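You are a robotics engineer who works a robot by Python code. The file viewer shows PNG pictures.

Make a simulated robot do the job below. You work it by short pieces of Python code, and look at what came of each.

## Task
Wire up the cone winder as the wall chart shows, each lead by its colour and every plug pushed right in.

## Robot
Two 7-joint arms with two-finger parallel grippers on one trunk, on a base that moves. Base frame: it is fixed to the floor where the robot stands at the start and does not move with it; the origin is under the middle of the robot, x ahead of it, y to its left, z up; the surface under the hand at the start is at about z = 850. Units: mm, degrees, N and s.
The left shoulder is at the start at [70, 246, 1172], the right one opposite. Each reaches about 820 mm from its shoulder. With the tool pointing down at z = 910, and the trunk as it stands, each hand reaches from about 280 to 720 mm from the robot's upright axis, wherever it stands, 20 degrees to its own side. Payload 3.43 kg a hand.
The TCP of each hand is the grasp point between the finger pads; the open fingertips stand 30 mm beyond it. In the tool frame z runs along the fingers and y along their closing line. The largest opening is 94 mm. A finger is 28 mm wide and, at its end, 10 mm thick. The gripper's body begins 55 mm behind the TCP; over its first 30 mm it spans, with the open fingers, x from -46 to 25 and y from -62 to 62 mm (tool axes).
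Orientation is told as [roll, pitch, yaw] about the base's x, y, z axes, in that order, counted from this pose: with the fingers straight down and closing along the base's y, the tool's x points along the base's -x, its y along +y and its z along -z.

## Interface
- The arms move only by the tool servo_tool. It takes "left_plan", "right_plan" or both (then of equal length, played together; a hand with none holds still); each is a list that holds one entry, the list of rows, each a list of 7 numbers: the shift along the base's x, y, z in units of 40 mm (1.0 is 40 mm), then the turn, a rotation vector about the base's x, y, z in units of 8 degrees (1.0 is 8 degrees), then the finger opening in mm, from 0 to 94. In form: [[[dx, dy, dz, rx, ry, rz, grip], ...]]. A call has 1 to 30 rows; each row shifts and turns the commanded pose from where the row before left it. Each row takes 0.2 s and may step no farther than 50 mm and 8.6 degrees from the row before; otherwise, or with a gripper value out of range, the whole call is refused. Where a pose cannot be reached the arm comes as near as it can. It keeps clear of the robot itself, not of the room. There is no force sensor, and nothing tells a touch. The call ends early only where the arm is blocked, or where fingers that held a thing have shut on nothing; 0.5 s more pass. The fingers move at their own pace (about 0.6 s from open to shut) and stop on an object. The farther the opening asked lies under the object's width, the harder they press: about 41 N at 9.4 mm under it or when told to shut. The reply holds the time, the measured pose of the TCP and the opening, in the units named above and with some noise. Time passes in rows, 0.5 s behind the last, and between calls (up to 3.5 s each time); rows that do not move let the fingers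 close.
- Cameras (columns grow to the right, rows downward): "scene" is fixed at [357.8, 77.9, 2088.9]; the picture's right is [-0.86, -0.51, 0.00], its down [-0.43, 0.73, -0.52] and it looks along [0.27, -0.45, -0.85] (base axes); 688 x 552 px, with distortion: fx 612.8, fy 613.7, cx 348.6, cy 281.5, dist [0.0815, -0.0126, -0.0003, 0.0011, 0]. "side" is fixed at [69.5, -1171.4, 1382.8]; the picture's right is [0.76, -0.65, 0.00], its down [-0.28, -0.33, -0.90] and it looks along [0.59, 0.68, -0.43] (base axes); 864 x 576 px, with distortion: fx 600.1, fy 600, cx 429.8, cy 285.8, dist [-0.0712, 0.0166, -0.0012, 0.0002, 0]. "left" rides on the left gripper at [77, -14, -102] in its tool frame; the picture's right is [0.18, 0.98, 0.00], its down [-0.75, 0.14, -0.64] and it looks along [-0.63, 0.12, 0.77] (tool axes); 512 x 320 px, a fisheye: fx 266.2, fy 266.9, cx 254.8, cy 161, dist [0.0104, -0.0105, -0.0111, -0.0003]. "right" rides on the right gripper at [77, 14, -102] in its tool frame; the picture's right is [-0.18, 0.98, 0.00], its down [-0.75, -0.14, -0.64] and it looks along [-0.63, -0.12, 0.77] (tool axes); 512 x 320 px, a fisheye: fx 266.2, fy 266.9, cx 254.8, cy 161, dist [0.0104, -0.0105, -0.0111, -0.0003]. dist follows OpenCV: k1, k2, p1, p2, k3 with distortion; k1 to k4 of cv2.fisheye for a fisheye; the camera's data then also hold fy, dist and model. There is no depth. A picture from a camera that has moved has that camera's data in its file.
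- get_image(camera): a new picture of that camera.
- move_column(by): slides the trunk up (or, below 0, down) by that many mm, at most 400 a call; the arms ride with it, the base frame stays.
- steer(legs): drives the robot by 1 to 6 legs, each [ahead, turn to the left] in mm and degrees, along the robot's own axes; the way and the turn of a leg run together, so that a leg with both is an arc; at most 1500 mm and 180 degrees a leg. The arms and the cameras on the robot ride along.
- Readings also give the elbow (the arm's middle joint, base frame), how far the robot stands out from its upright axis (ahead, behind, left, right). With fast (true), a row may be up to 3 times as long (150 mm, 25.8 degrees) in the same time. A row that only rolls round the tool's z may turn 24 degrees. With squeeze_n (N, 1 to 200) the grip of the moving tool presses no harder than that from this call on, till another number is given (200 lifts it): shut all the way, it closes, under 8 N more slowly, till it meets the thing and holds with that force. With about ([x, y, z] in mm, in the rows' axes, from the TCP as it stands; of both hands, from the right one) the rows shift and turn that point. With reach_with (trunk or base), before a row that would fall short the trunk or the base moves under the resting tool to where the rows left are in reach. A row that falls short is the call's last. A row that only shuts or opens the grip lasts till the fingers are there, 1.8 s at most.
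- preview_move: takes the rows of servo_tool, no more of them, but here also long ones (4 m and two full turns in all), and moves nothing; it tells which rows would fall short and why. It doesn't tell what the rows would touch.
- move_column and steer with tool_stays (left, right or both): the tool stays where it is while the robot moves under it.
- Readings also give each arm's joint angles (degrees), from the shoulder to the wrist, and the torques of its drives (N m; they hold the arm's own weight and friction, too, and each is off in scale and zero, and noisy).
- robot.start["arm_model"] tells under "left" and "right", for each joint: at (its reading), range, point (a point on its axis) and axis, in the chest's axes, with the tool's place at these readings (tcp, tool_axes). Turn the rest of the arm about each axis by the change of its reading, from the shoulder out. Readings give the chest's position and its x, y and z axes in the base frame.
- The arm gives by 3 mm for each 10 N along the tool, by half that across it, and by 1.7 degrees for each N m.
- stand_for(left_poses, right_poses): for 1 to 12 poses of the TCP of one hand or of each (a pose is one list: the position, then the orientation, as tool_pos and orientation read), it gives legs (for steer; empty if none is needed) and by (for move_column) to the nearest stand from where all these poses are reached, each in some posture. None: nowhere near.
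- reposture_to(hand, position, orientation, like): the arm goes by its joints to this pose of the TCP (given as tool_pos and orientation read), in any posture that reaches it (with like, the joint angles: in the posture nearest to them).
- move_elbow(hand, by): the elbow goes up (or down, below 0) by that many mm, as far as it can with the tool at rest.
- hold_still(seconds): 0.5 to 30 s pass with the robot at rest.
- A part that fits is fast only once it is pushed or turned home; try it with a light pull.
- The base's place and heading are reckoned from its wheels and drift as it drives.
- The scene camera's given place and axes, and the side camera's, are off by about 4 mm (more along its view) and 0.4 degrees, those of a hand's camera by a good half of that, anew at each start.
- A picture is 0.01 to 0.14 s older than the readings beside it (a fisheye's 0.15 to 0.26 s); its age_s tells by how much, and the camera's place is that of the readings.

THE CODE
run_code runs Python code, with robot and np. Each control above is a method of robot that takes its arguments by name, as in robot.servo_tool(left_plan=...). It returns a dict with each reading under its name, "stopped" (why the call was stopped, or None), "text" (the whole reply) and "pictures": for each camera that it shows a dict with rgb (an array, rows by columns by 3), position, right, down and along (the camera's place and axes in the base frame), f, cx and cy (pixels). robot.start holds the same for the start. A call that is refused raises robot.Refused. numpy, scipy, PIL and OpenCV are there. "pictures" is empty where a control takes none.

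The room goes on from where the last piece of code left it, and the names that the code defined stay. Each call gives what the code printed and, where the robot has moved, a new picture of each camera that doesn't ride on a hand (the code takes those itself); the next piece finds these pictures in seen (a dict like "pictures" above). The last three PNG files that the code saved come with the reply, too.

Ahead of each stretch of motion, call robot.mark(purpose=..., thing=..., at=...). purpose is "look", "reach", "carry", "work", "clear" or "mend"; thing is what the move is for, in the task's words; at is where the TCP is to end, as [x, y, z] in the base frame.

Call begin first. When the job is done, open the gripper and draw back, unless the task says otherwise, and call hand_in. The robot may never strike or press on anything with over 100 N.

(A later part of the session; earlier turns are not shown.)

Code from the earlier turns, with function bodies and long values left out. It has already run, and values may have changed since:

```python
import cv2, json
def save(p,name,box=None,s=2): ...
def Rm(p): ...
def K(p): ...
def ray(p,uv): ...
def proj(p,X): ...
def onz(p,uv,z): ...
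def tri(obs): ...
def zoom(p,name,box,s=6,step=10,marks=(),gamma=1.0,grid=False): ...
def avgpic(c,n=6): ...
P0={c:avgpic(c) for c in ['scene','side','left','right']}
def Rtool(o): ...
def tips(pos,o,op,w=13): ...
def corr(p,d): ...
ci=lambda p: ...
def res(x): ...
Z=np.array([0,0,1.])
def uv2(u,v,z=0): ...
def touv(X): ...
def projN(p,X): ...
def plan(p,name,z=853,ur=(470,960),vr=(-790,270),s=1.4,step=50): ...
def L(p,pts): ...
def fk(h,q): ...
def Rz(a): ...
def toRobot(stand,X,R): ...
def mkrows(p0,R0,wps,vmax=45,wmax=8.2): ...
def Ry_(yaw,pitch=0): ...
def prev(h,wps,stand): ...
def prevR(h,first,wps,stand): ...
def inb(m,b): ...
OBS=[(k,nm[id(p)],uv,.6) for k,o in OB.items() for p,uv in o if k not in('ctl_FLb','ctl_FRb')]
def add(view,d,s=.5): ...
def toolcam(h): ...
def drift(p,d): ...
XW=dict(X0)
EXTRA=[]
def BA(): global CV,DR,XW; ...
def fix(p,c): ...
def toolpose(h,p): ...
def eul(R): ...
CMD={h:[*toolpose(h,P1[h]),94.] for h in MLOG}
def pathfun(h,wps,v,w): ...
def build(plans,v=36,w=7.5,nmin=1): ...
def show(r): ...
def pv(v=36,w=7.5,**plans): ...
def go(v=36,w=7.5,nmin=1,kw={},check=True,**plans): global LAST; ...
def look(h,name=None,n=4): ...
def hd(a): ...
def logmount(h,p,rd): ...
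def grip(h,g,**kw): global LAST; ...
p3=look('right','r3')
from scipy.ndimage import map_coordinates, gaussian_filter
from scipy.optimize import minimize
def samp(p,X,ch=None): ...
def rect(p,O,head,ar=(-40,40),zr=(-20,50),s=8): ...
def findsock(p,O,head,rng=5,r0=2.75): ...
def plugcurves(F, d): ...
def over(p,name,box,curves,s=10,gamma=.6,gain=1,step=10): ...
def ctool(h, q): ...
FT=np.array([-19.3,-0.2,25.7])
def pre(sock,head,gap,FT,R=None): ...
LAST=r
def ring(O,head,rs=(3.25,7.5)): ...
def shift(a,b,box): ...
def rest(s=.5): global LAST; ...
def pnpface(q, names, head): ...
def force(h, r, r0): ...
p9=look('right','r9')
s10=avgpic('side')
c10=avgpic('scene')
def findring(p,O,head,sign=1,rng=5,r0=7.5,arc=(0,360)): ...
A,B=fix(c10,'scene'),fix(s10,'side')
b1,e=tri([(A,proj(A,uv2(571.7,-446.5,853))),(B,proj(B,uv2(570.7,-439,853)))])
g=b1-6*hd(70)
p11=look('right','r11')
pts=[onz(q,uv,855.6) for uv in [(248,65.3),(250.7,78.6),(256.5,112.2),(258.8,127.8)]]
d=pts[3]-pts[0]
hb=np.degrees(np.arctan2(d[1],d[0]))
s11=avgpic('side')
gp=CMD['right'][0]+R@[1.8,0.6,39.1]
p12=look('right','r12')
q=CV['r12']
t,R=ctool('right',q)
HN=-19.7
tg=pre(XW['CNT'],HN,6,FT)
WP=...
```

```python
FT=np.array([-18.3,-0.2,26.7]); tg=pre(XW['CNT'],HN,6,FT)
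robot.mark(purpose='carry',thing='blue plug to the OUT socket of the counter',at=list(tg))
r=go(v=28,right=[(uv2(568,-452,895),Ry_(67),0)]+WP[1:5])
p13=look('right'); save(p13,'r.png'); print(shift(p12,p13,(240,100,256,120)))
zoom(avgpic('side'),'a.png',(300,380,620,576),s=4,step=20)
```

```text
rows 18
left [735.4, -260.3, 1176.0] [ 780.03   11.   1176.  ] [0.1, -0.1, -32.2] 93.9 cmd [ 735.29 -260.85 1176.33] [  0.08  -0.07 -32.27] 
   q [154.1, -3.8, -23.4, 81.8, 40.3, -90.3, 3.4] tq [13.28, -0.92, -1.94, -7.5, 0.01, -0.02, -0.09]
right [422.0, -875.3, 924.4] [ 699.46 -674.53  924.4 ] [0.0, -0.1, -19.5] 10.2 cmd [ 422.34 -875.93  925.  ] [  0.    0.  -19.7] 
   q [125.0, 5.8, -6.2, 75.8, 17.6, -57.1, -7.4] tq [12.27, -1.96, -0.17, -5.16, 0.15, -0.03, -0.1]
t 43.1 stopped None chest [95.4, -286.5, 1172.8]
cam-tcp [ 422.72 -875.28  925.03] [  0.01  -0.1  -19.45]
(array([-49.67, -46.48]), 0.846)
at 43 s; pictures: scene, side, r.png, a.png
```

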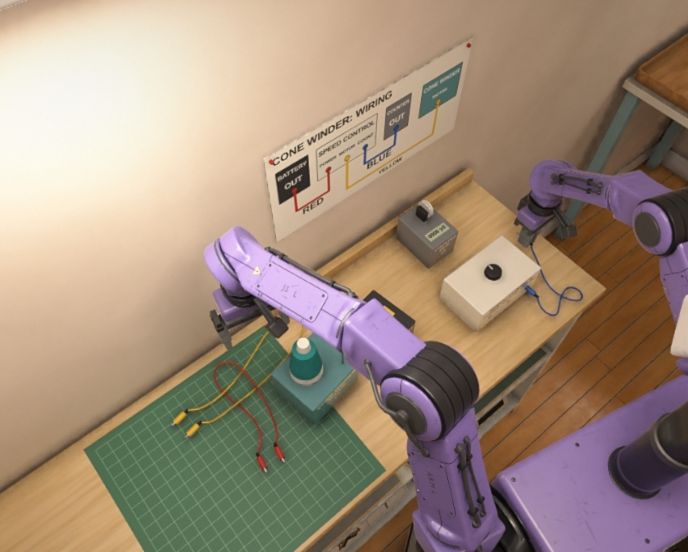

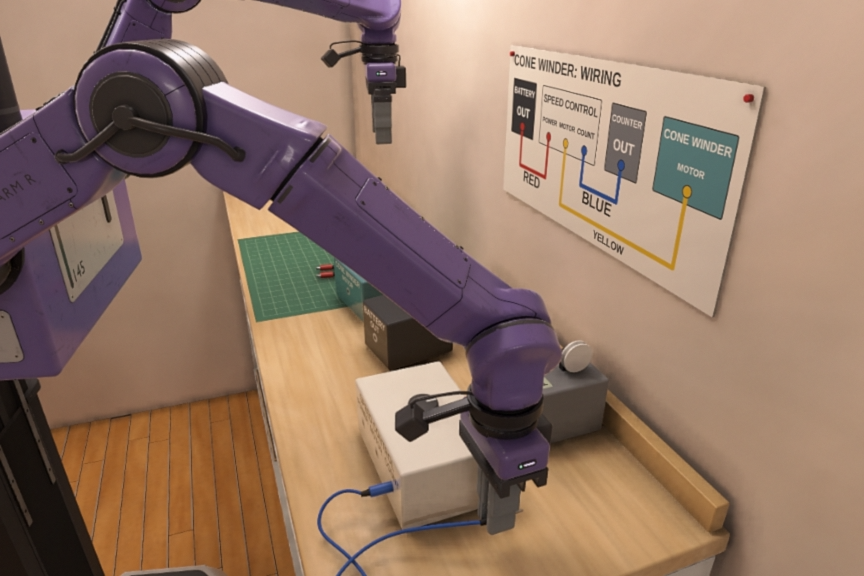

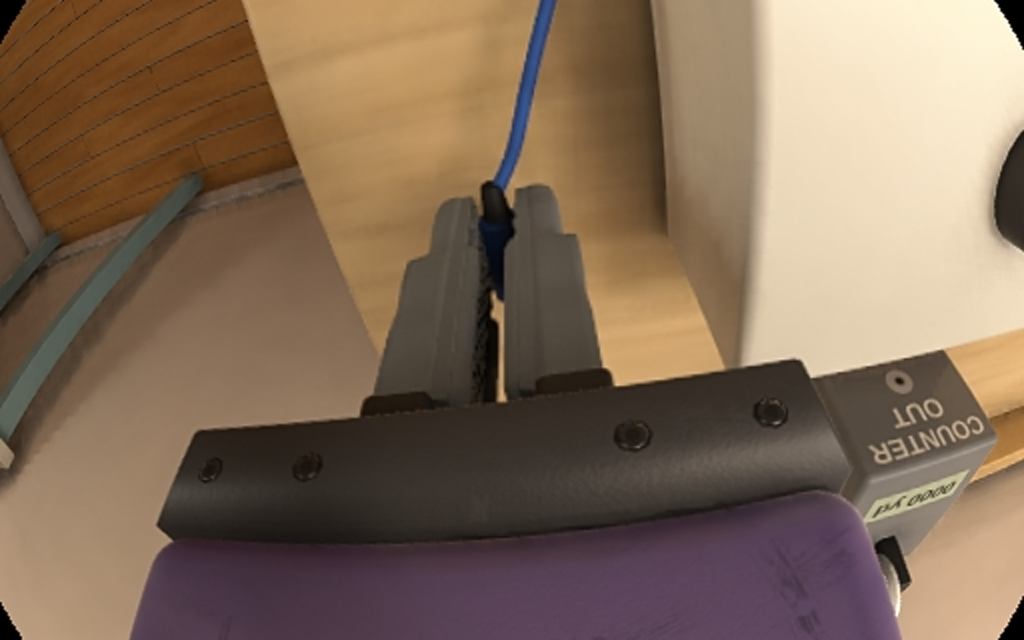

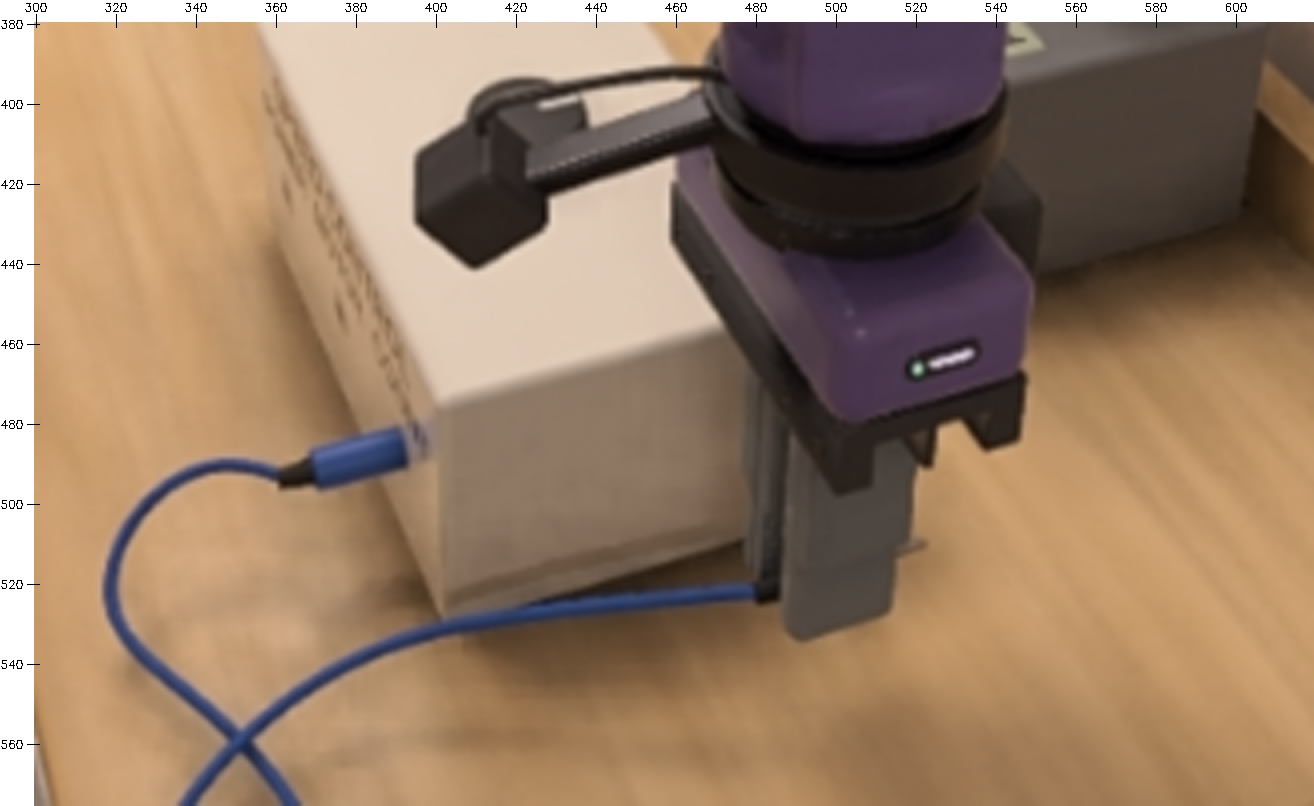

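```python
free=LAST
r=go(v=22,right=[(uv2(752,-650,918),Ry_(HN),0),(uv2(763,-610,916),Ry_(HN),0),(tg+42*hd(HN-90),Ry_(HN),0)]); rest()
print(force('right',LAST,free))
p14=look('right','r14'); save(p14,'r.png'); s14=avgpic('side')
add('r14',{'CNT':findring(fix(p14,'right'),XW['CNT'],HN)},.25)
BA();q=CV['r14'];t,R=ctool('right',q);print(touv(XW['CNT']),t,eul(R),R.T@(XW['CNT']-t)-FT)
cur=plugcurves(t+R@FT,-R[:,0])+ring(XW['CNT'],HN)
over(q,'a.png',(215,70,385,200),cur,s=6)
over(fix(s14,'side'),'b.png',(465,385,545,465),cur,s=12,gamma=.7)
```

```text
rows 8
left [737.4, -261.5, 1176.4] [ 782.32   10.57 1176.4 ] [0.2, 0.0, -32.1] 93.9 cmd [ 735.29 -260.85 1176.33] [  0.08  -0.07 -32.27] 
   q [154.1, -3.8, -23.4, 81.8, 40.3, -90.3, 3.4] tq [14.29, -1.34, -1.69, -7.18, -0.01, 0.02, -0.12]
right [530.8, -780.5, 915.7] [ 768.61 -547.87  915.7 ] [-0.3, -0.2, -19.3] 10.2 cmd [ 529.   -778.63  915.71] [  0.    0.  -19.7] 
   q [116.6, -7.7, -0.4, 61.5, 21.4, -63.9, 8.8] tq [12.44, -1.52, 1.64, -3.65, 0.86, -0.85, 0.21]
t 45.4 stopped None chest [94.9, -287.5, 1171.6]
left [737.7, -261.7, 1176.2] [ 782.67   10.49 1176.2 ] [0.1, 0.0, -32.2] 93.9 cmd [ 735.29 -260.85 1176.33] [  0.08  -0.07 -32.27] 
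   q [154.1, -3.8, -23.4, 81.8, 40.3, -90.3, 3.4] tq [14.12, -1.19, -2.19, -6.9, 0.06, 0.01, -0.06]
right [530.7, -780.3, 915.7] [ 768.45 -547.72  915.7 ] [-0.3, -0.3, -19.2] 10.3 cmd [ 529.   -778.63  915.71] [  0.    0.  -19.7] 
   q [116.6, -7.7, -0.4, 61.6, 21.4, -63.9, 8.7] tq [12.05, -1.1, 1.65, -3.81, 0.93, -0.86, 0.17]
t 46.0 stopped None chest [95.2, -287.5, 1171.5]
[-5.29  4.78  1.12]
cam-tcp [ 530.49 -780.58  916.07] [ -0.33  -0.36 -19.25]
ring offset [ 0.12 -0.68] 54.8 [327.56 156.82]
rms 0.49 drift [ 3.54 -0.83  0.46] {'scene': array([ 0.45, -1.74,  1.28, -0.17, -0.62, -0.07]), 'side': array([ 0.62, -3.03,  0.29,  0.27, -0.02, -0.04]), 'right': array([ 1.82,  0.67,  0.1 , -0.09, -0.05,  0.02]), 'left': array([0.98, 0.08, 0.54, 0.06, 0.07, 0.15])}
[ 803.94 -504.68  889.  ] [ 530.67 -780.58  916.22] [ -0.33  -0.37 -19.25] [-17.73  43.02   0.51]
at 46 s; pictures: scene, side, r.png, a.png, b.png
```

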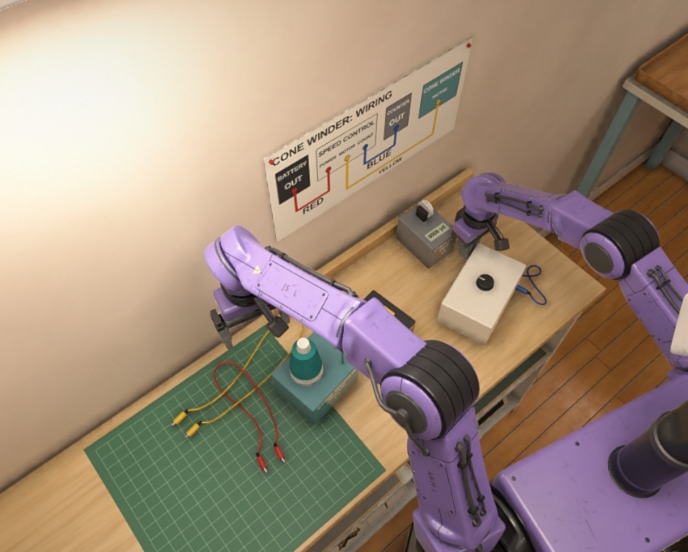

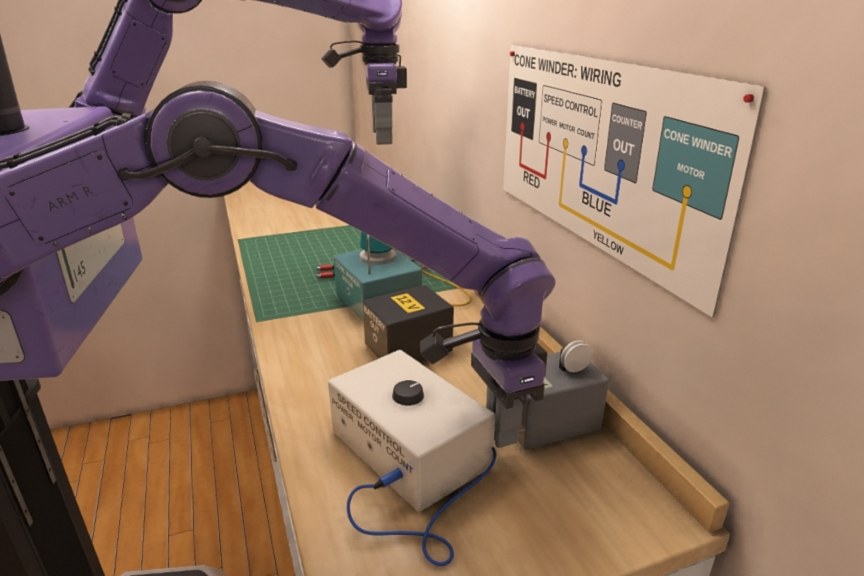

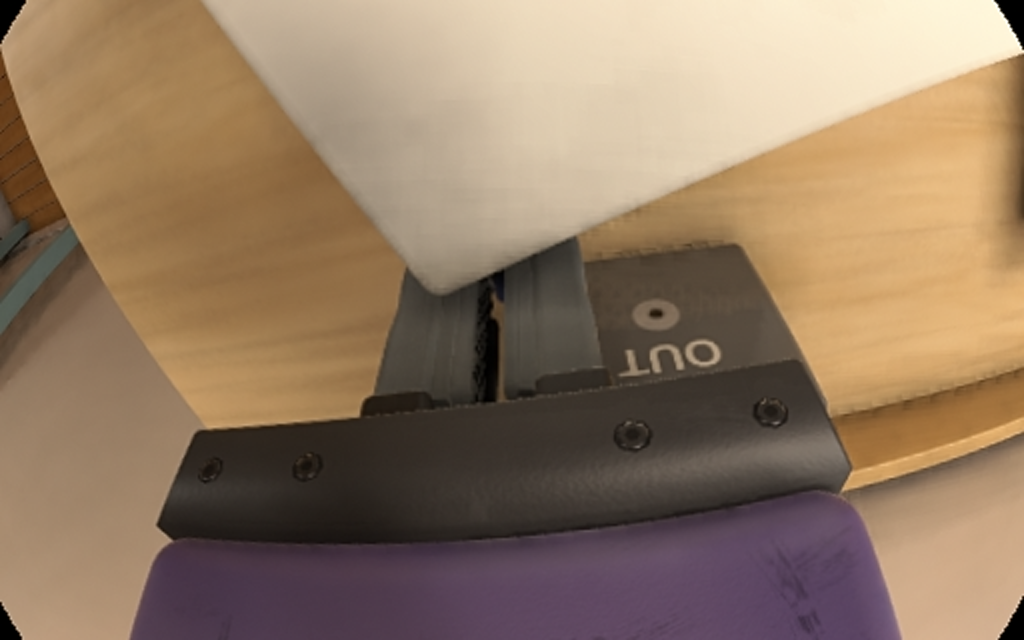

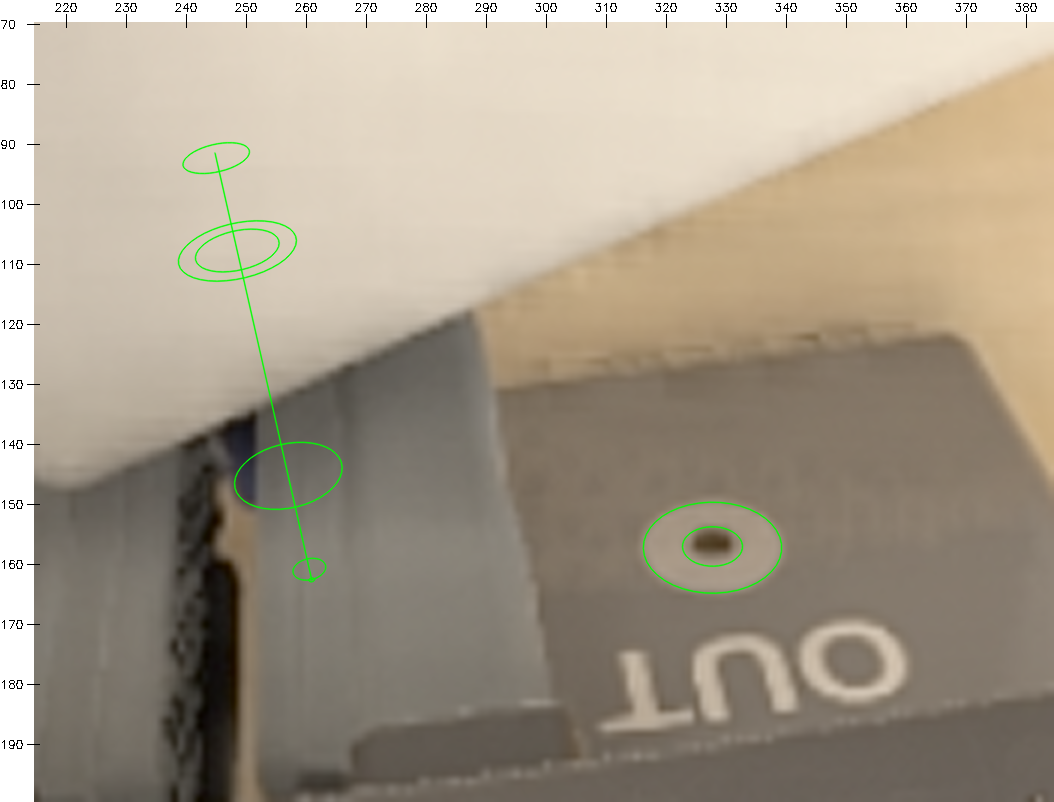

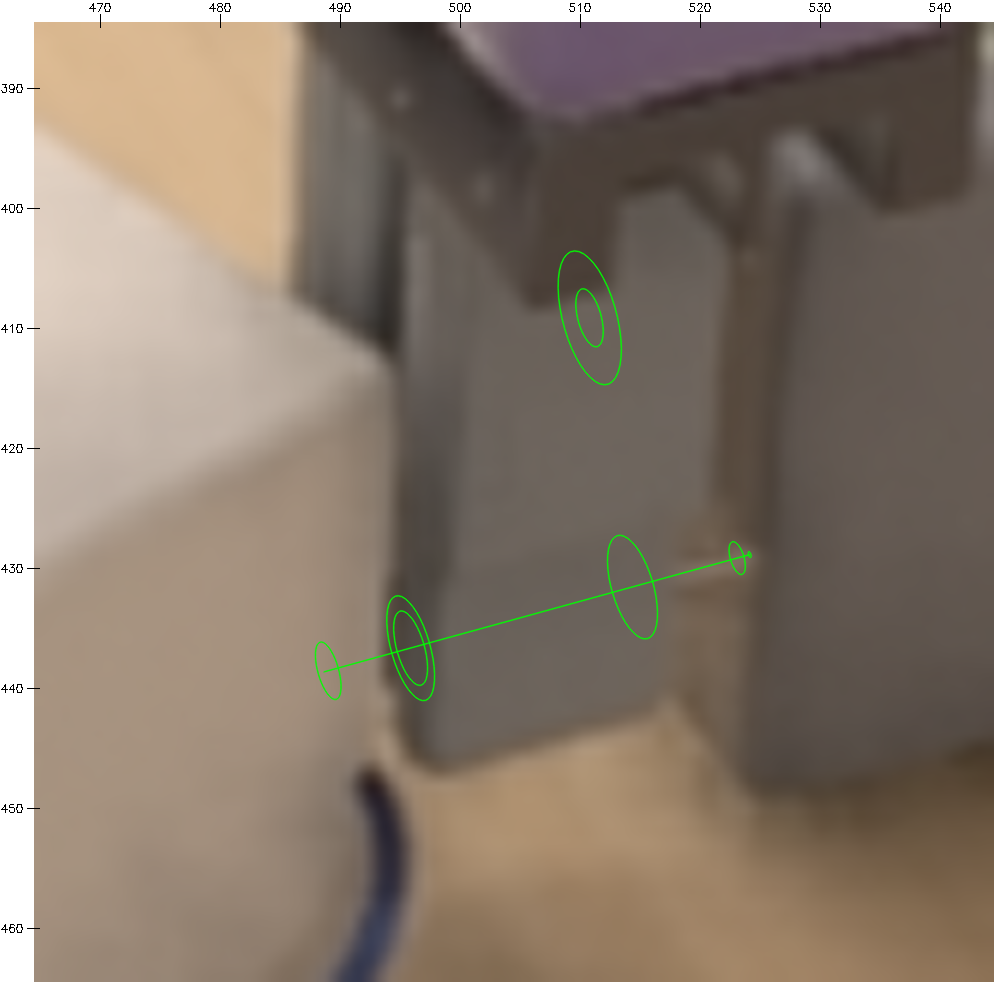

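```python
c14=avgpic('scene')
plan(fix(c14,'scene'),'a.png',z=934.5,ur=(520,860),vr=(-700,-330),s=3,step=20)
plan(fix(s14,'side'),'b.png',z=934.5,ur=(520,860),vr=(-700,-330),s=3,step=20)
zoom(s14,'c.png',(335,400,535,576),s=6,gamma=.8)
q=CV['r14']
print([touv(onz(q,uv,934.5)) for uv in [(220,148),(287,118),(380,77),(500,30),(102,0),(180,101)]])
print(touv(t+R@FT+R[:,0]*35.5),touv(t+R@FT-R[:,0]*14))
```

```text
[array([ 752.88, -557.43,  934.5 ]), array([ 743.38, -529.78,  934.5 ]), array([ 730.58, -494.55,  934.5 ]), array([ 708.63, -433.51,  934.5 ]), array([ 685.95, -582.72,  934.5 ]), array([ 729.62, -566.74,  934.5 ])]
[ 751.51 -548.66  889.41] [ 801.   -547.75  889.73]
at 46 s; pictures: a.png, b.png, c.png
```

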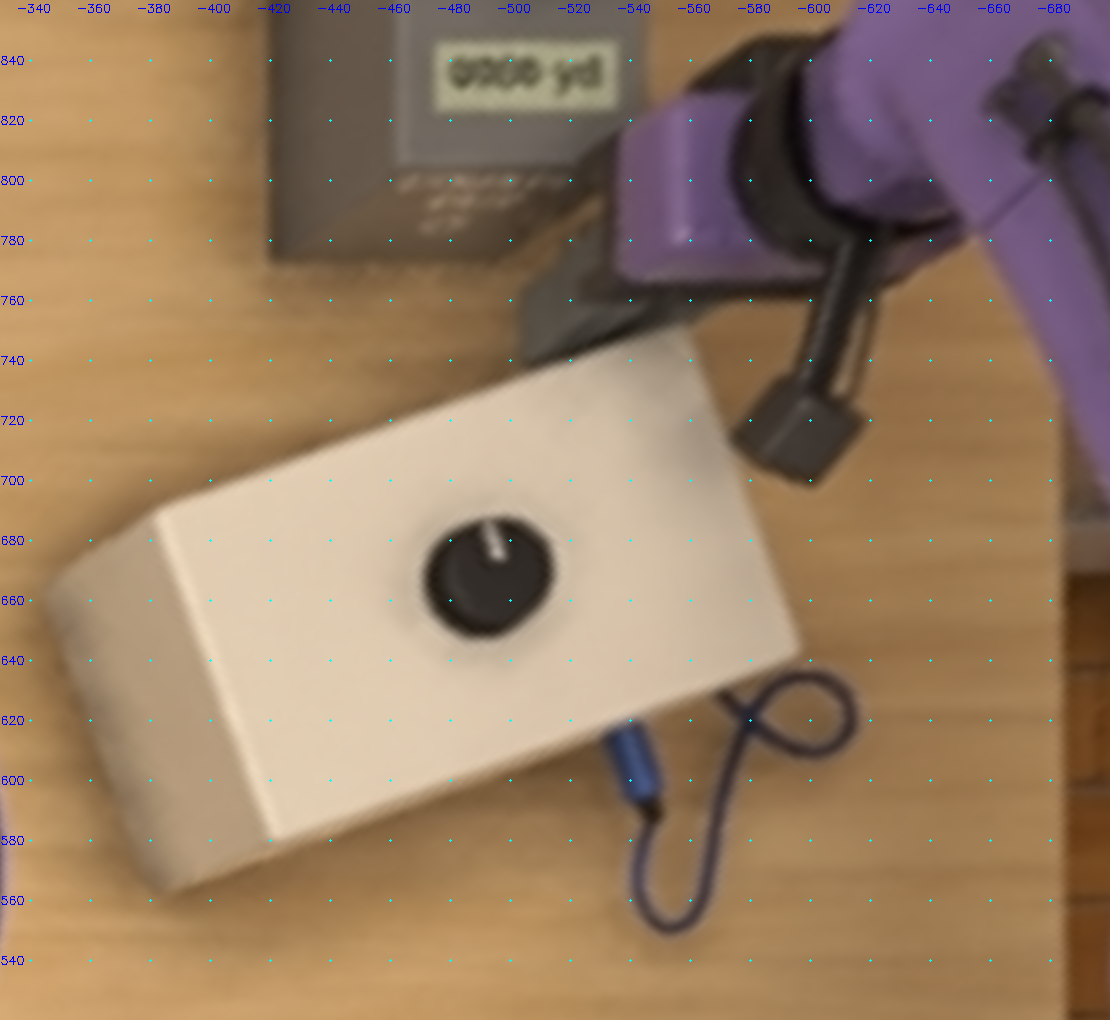

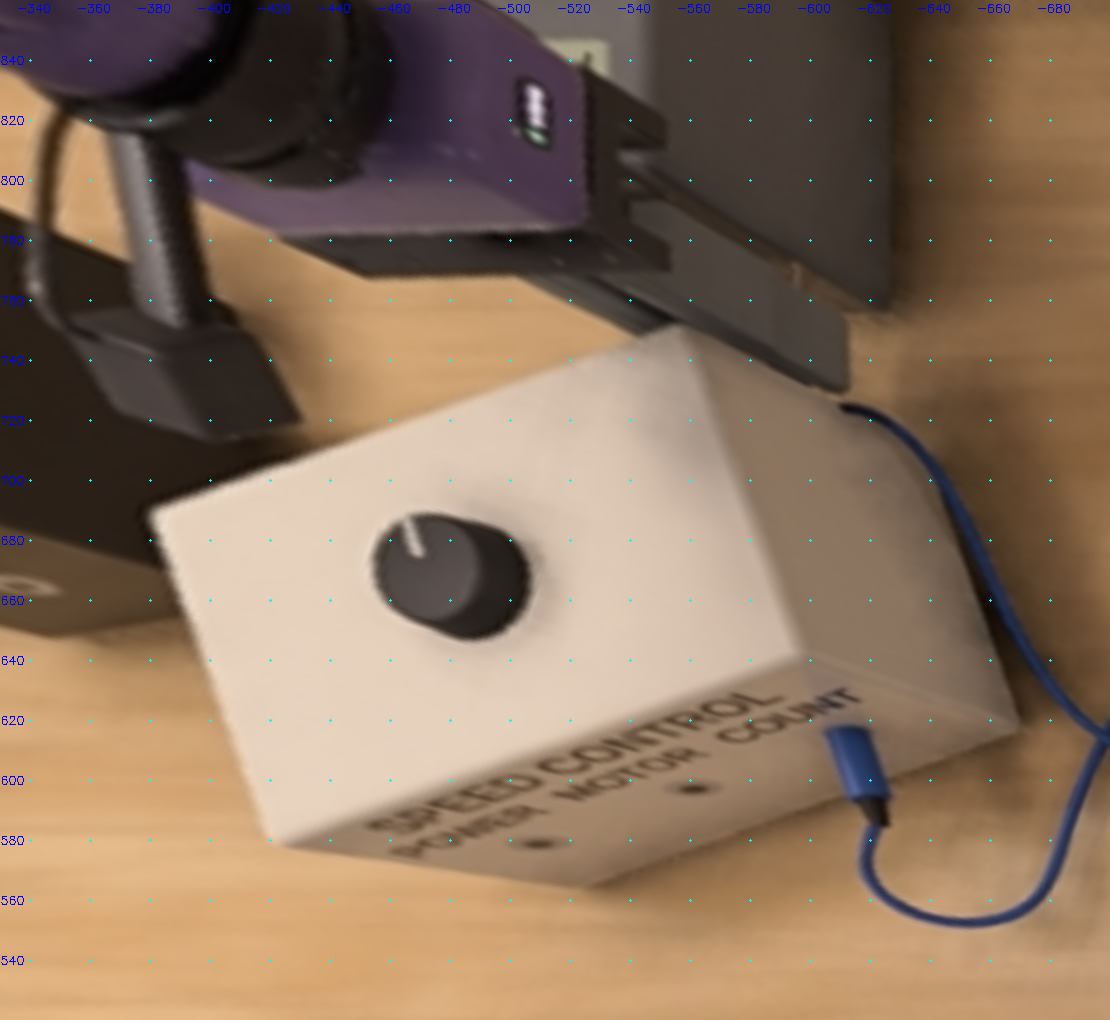

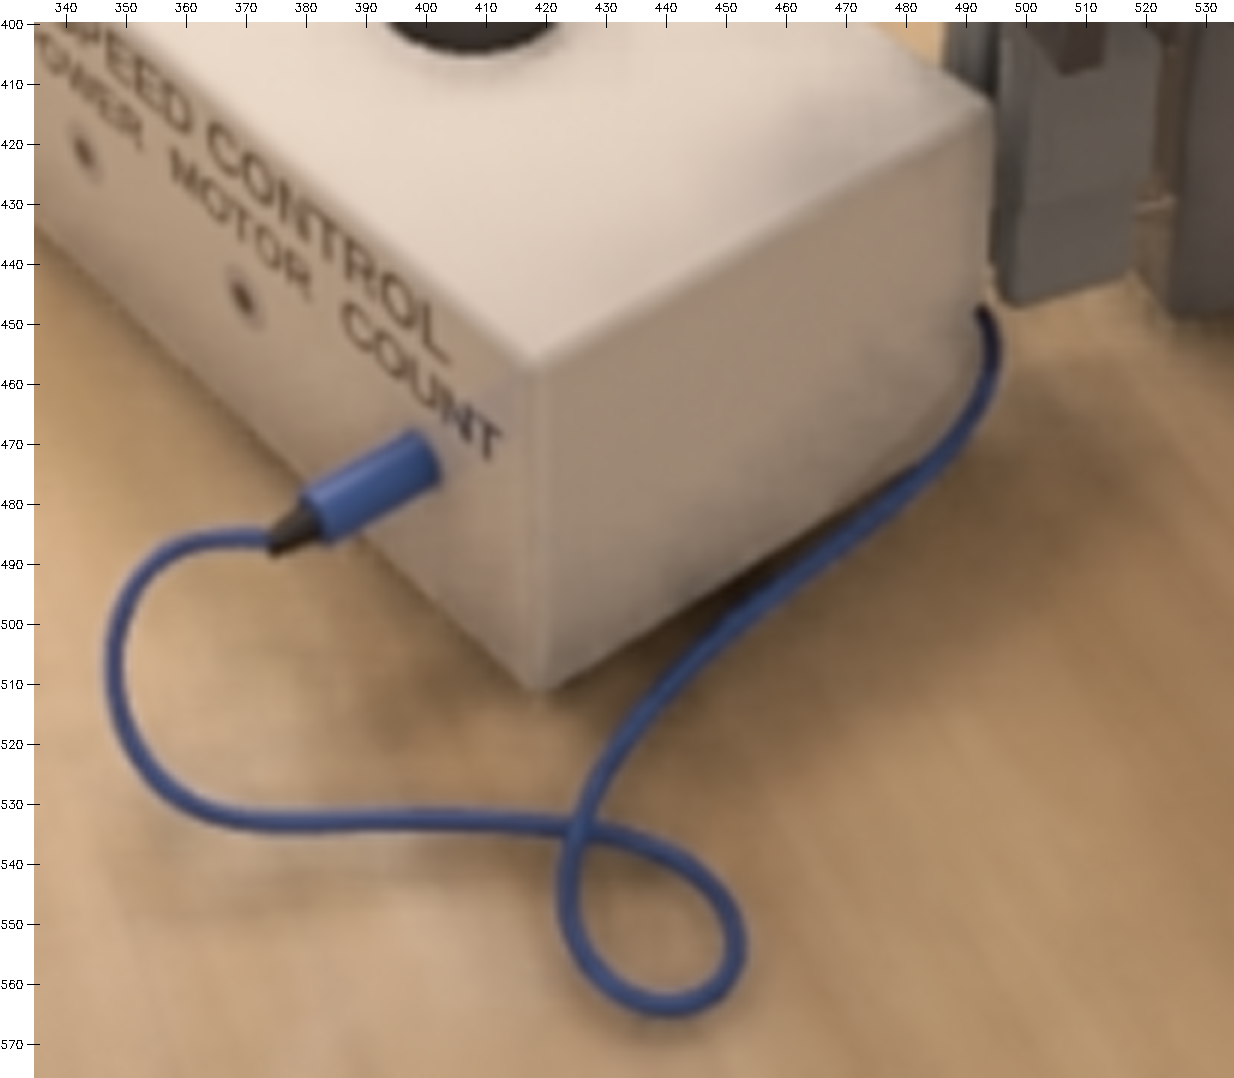

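```python
def shift(a,b,box,m=30):
    A=np.asarray(a['rgb'],np.float32).mean(2);B=np.asarray(b['rgb'],np.float32).mean(2)
    T=A[box[1]:box[3],box[0]:box[2]]
    x0=max(0,box[0]-m);y0=max(0,box[1]-m)
    c=cv2.matchTemplate(B[y0:box[3]+m,x0:box[2]+m],T,cv2.TM_CCOEFF_NORMED);_,mx,_,l=cv2.minMaxLoc(c)
    W=np.array([[1,0,x0+l[0]],[0,1,y0+l[1]]],np.float32)
    try: mx,W=cv2.findTransformECC(T,B,W,cv2.MOTION_TRANSLATION,(3,100,1e-6),None,3)
    except Exception as e: pass
    return W[:,2]-box[:2],round(mx,3)
c=CMD['right'][0].copy(); dn=hd(HN); ln=hd(HN+90)
robot.mark(purpose='mend',thing='ease the blue plug off the corner of the speed control',at=list(c+3.3*dn+14*ln))
r=go(v=4,right=[(c+3.3*dn+1*ln,Ry_(HN),0),(c+3.3*dn+14*ln,Ry_(HN),0)]); rest()
print(force('right',LAST,free))
p15=look('right'); save(p15,'r.png'); s15=avgpic('side')
print('box',shift(s14,s15,(335,400,425,460)),'counter',shift(s14,s15,(555,335,612,400)))
zoom(s15,'b.png',(465,385,545,475),s=10,gamma=.7)
```

```text
rows 5
left [737.6, -261.6, 1176.3] [ 782.55   10.55 1176.3 ] [0.1, 0.0, -32.2] 93.9 cmd [ 735.29 -260.85 1176.33] [  0.08  -0.07 -32.27] 
   q [154.1, -3.8, -23.4, 81.8, 40.3, -90.3, 3.4] tq [14.09, -1.56, -1.85, -7.13, 0.04, 0.08, -0.1]
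right [537.9, -768.9, 914.5] [ 771.25 -534.53  914.5 ] [-0.4, 0.0, -19.3] 10.3 cmd [ 536.83 -766.56  915.71] [  0.    0.  -19.7] 
   q [116.2, -9.0, 0.1, 60.7, 21.7, -64.5, 10.3] tq [12.77, -1.73, 1.69, -4.05, 0.97, -0.49, 0.19]
t 47.4 stopped None chest [95.1, -287.4, 1171.6]
left [737.5, -261.7, 1176.3] [ 782.49   10.42 1176.3 ] [0.1, 0.0, -32.2] 93.9 cmd [ 735.29 -260.85 1176.33] [  0.08  -0.07 -32.27] 
   q [154.1, -3.8, -23.4, 81.8, 40.3, -90.3, 3.4] tq [14.05, -1.51, -2.04, -7.02, 0.01, 0.09, -0.11]
right [537.9, -768.7, 914.5] [ 771.18 -534.34  914.5 ] [-0.3, -0.1, -19.3] 10.3 cmd [ 536.83 -766.56  915.71] [  0.    0.  -19.7] 
   q [116.2, -9.0, 0.1, 60.7, 21.8, -64.6, 10.3] tq [12.36, -0.92, 1.66, -4.27, 0.93, -0.57, 0.19]
t 48.2 stopped None chest [95.0, -287.4, 1171.5]
[-3.85  4.5   0.77]
cam-tcp [ 539.03 -769.52  913.48] [ -0.4   -0.13 -19.31]
box (array([-2.7 , -2.58]), 0.955) counter (array([-0.02,  0.02]), 0.999)
at 48 s; pictures: scene, side, r.png, b.png
```

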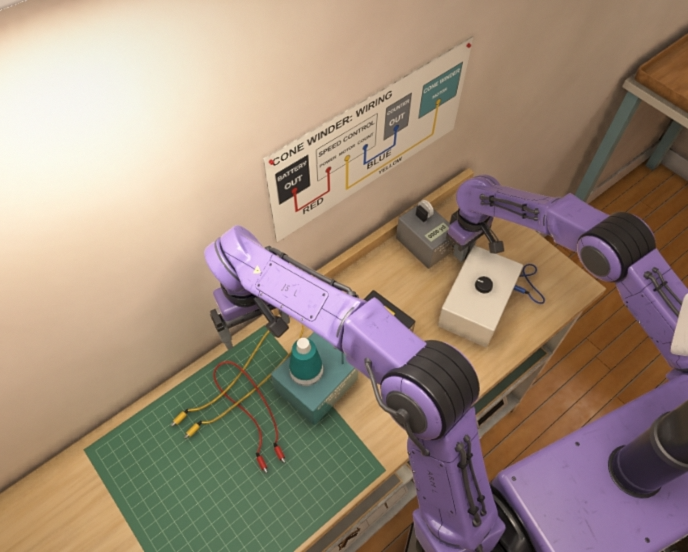

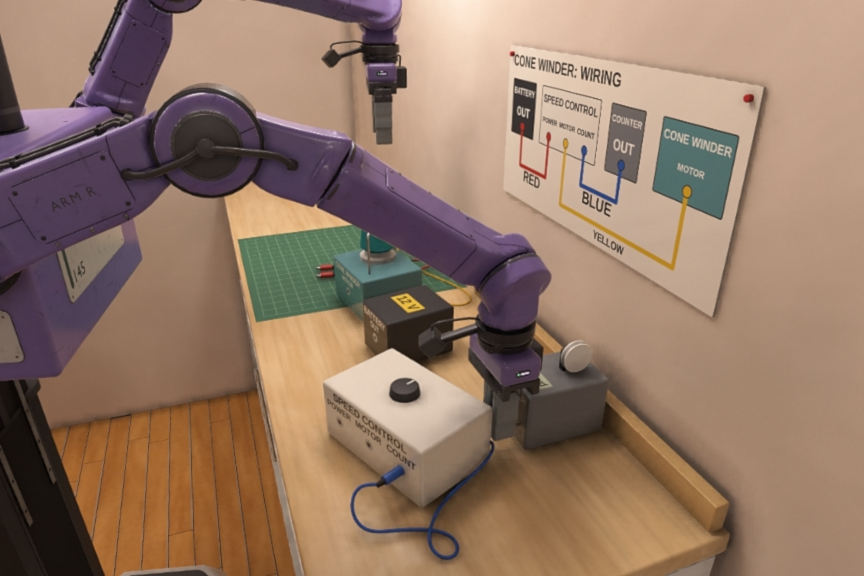

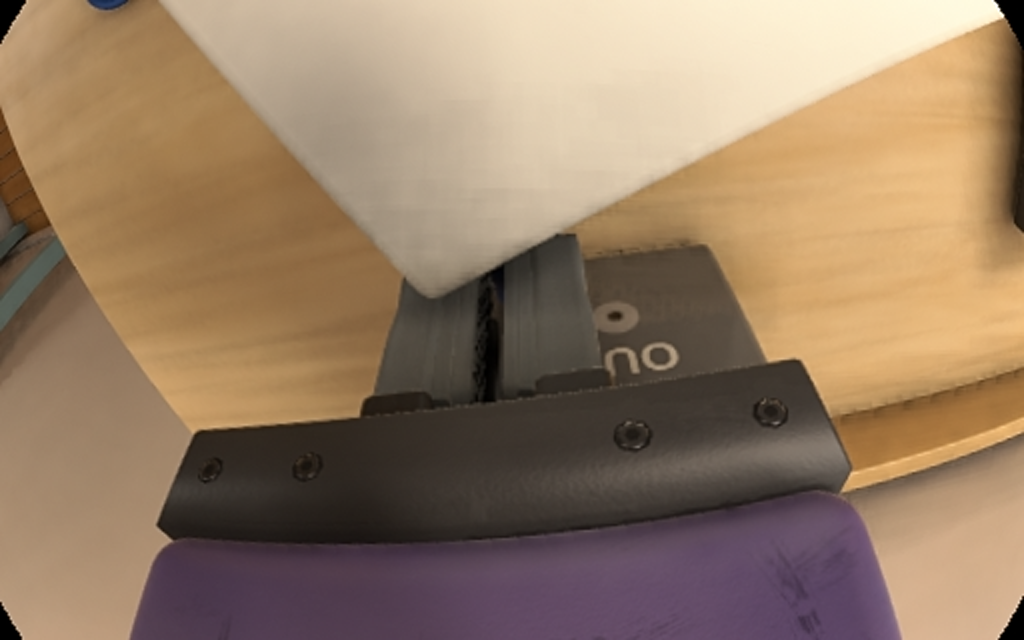

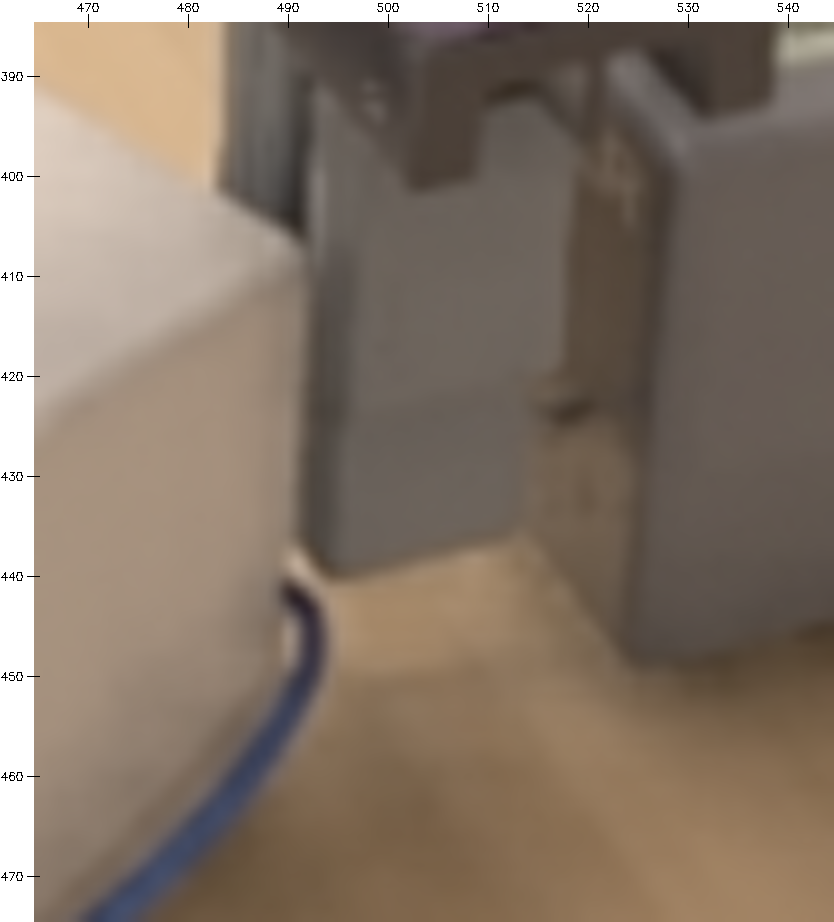

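```python
robot.mark(purpose='mend',thing='turn the corner of the speed control back out of the gap',at=list(uv2(765.5,-546,915.7)))
r=go(v=7,right=[(uv2(746,-557,915.7),Ry_(HN),0)]); print(force('right',r,free))
r=go(v=10,right=[(uv2(760,-555,915.7),Ry_(HN),0),(uv2(765.5,-542,915.7),Ry_(HN),0)]); rest()
print(force('right',LAST,free))
p16=look('right','r16'); save(p16,'r.png'); s16=avgpic('side')
print('counter',shift(s14,s16,(555,335,612,400)))
add('r16',{'CNT':findring(fix(p16,'right'),XW['CNT'],HN)},.25)
BA();q=CV['r16'];t,R=ctool('right',q);print(touv(XW['CNT']),t,eul(R),R.T@(XW['CNT']-t)-FT)
cur=plugcurves(t+R@FT,-R[:,0])+ring(XW['CNT'],HN)
over(q,'a.png',(215,70,385,200),cur,s=6)
over(fix(s16,'side'),'b.png',(465,385,545,465),cur,s=12,gamma=.7)
```

```text
rows 5
left [737.3, -260.0, 1175.8] [ 781.71   11.94 1175.8 ] [0.0, 0.0, -32.2] 93.9 cmd [ 735.29 -260.85 1176.33] [  0.08  -0.07 -32.27] 
   q [154.1, -3.8, -23.4, 81.8, 40.3, -90.3, 3.4] tq [14.08, -1.61, -2.14, -6.77, 0.03, 0.05, -0.07]
right [509.6, -779.8, 915.1] [ 748.49 -554.57  915.1 ] [0.2, -0.4, -19.7] 10.3 cmd [ 506.42 -781.22  915.7 ] [  0.    0.  -19.7] 
   q [120.5, -6.5, -0.1, 69.2, 20.6, -59.4, 5.9] tq [12.08, 2.54, -1.44, -3.25, -0.22, -1.16, -0.11]
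t 49.7 stopped None chest [97.9, -285.6, 1171.0]
[-5.98 -1.85  1.37]
rows 3
left [736.1, -260.1, 1175.8] [ 780.62   11.43 1175.8 ] [0.1, -0.1, -32.2] 93.9 cmd [ 735.29 -260.85 1176.33] [  0.08  -0.07 -32.27] 
   q [154.1, -3.8, -23.4, 81.8, 40.3, -90.3, 3.4] tq [13.57, -1.17, -2.13, -7.13, 0.01, 0.02, -0.09]
right [529.4, -774.2, 915.0] [ 765.12 -542.45  915.  ] [0.0, 0.0, -19.6] 10.3 cmd [ 529.91 -773.92  915.7 ] [  0.    0.  -19.7] 
   q [116.9, -7.8, 0.1, 62.3, 21.5, -63.8, 9.3] tq [13.24, 0.81, -0.22, -5.4, 0.2, -0.11, -0.01]
t 50.8 stopped None chest [94.8, -285.4, 1171.7]
left [736.2, -260.0, 1175.7] [ 780.68   11.56 1175.7 ] [0.1, -0.1, -32.2] 93.9 cmd [ 735.29 -260.85 1176.33] [  0.08  -0.07 -32.27] 
   q [154.1, -3.8, -23.4, 81.8, 40.3, -90.3, 3.4] tq [13.99, -1.11, -2.07, -7.18, 0.0, 0.06, -0.07]
right [529.8, -774.0, 914.9] [ 765.42 -542.12  914.9 ] [0.0, 0.0, -19.6] 10.3 cmd [ 529.91 -773.92  915.7 ] [  0.    0.  -19.7] 
   q [116.9, -7.8, 0.2, 62.2, 21.5, -63.8, 9.3] tq [13.71, 1.62, -0.38, -5.18, 0.14, -0.09, -0.05]
t 51.3 stopped None chest [94.9, -285.5, 1171.6]
[-0.47 -0.42  0.44]
cam-tcp [ 530.76 -773.82  914.37] [ -0.03  -0.05 -19.54]
counter (array([0.  , 0.02]), 1.0)
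ring offset [0.05 0.19] 53.8 [318.55 162.81]
rms 0.48 drift [ 3.53 -0.83  0.46] {'scene': array([ 0.46, -1.72,  1.26, -0.17, -0.62, -0.07]), 'side': array([ 0.62, -3.04,  0.27,  0.27, -0.02, -0.03]), 'right': array([ 1.82,  0.66,  0.1 , -0.08, -0.05,  0.02]), 'left': array([0.98, 0.08, 0.54, 0.06, 0.07, 0.15])}
[ 803.99 -504.69  889.01] [ 530.71 -773.79  914.32] [ -0.03  -0.04 -19.54] [-19.96  36.62  -1.37]
at 51 s; pictures: scene, side, r.png, a.png, b.png
```

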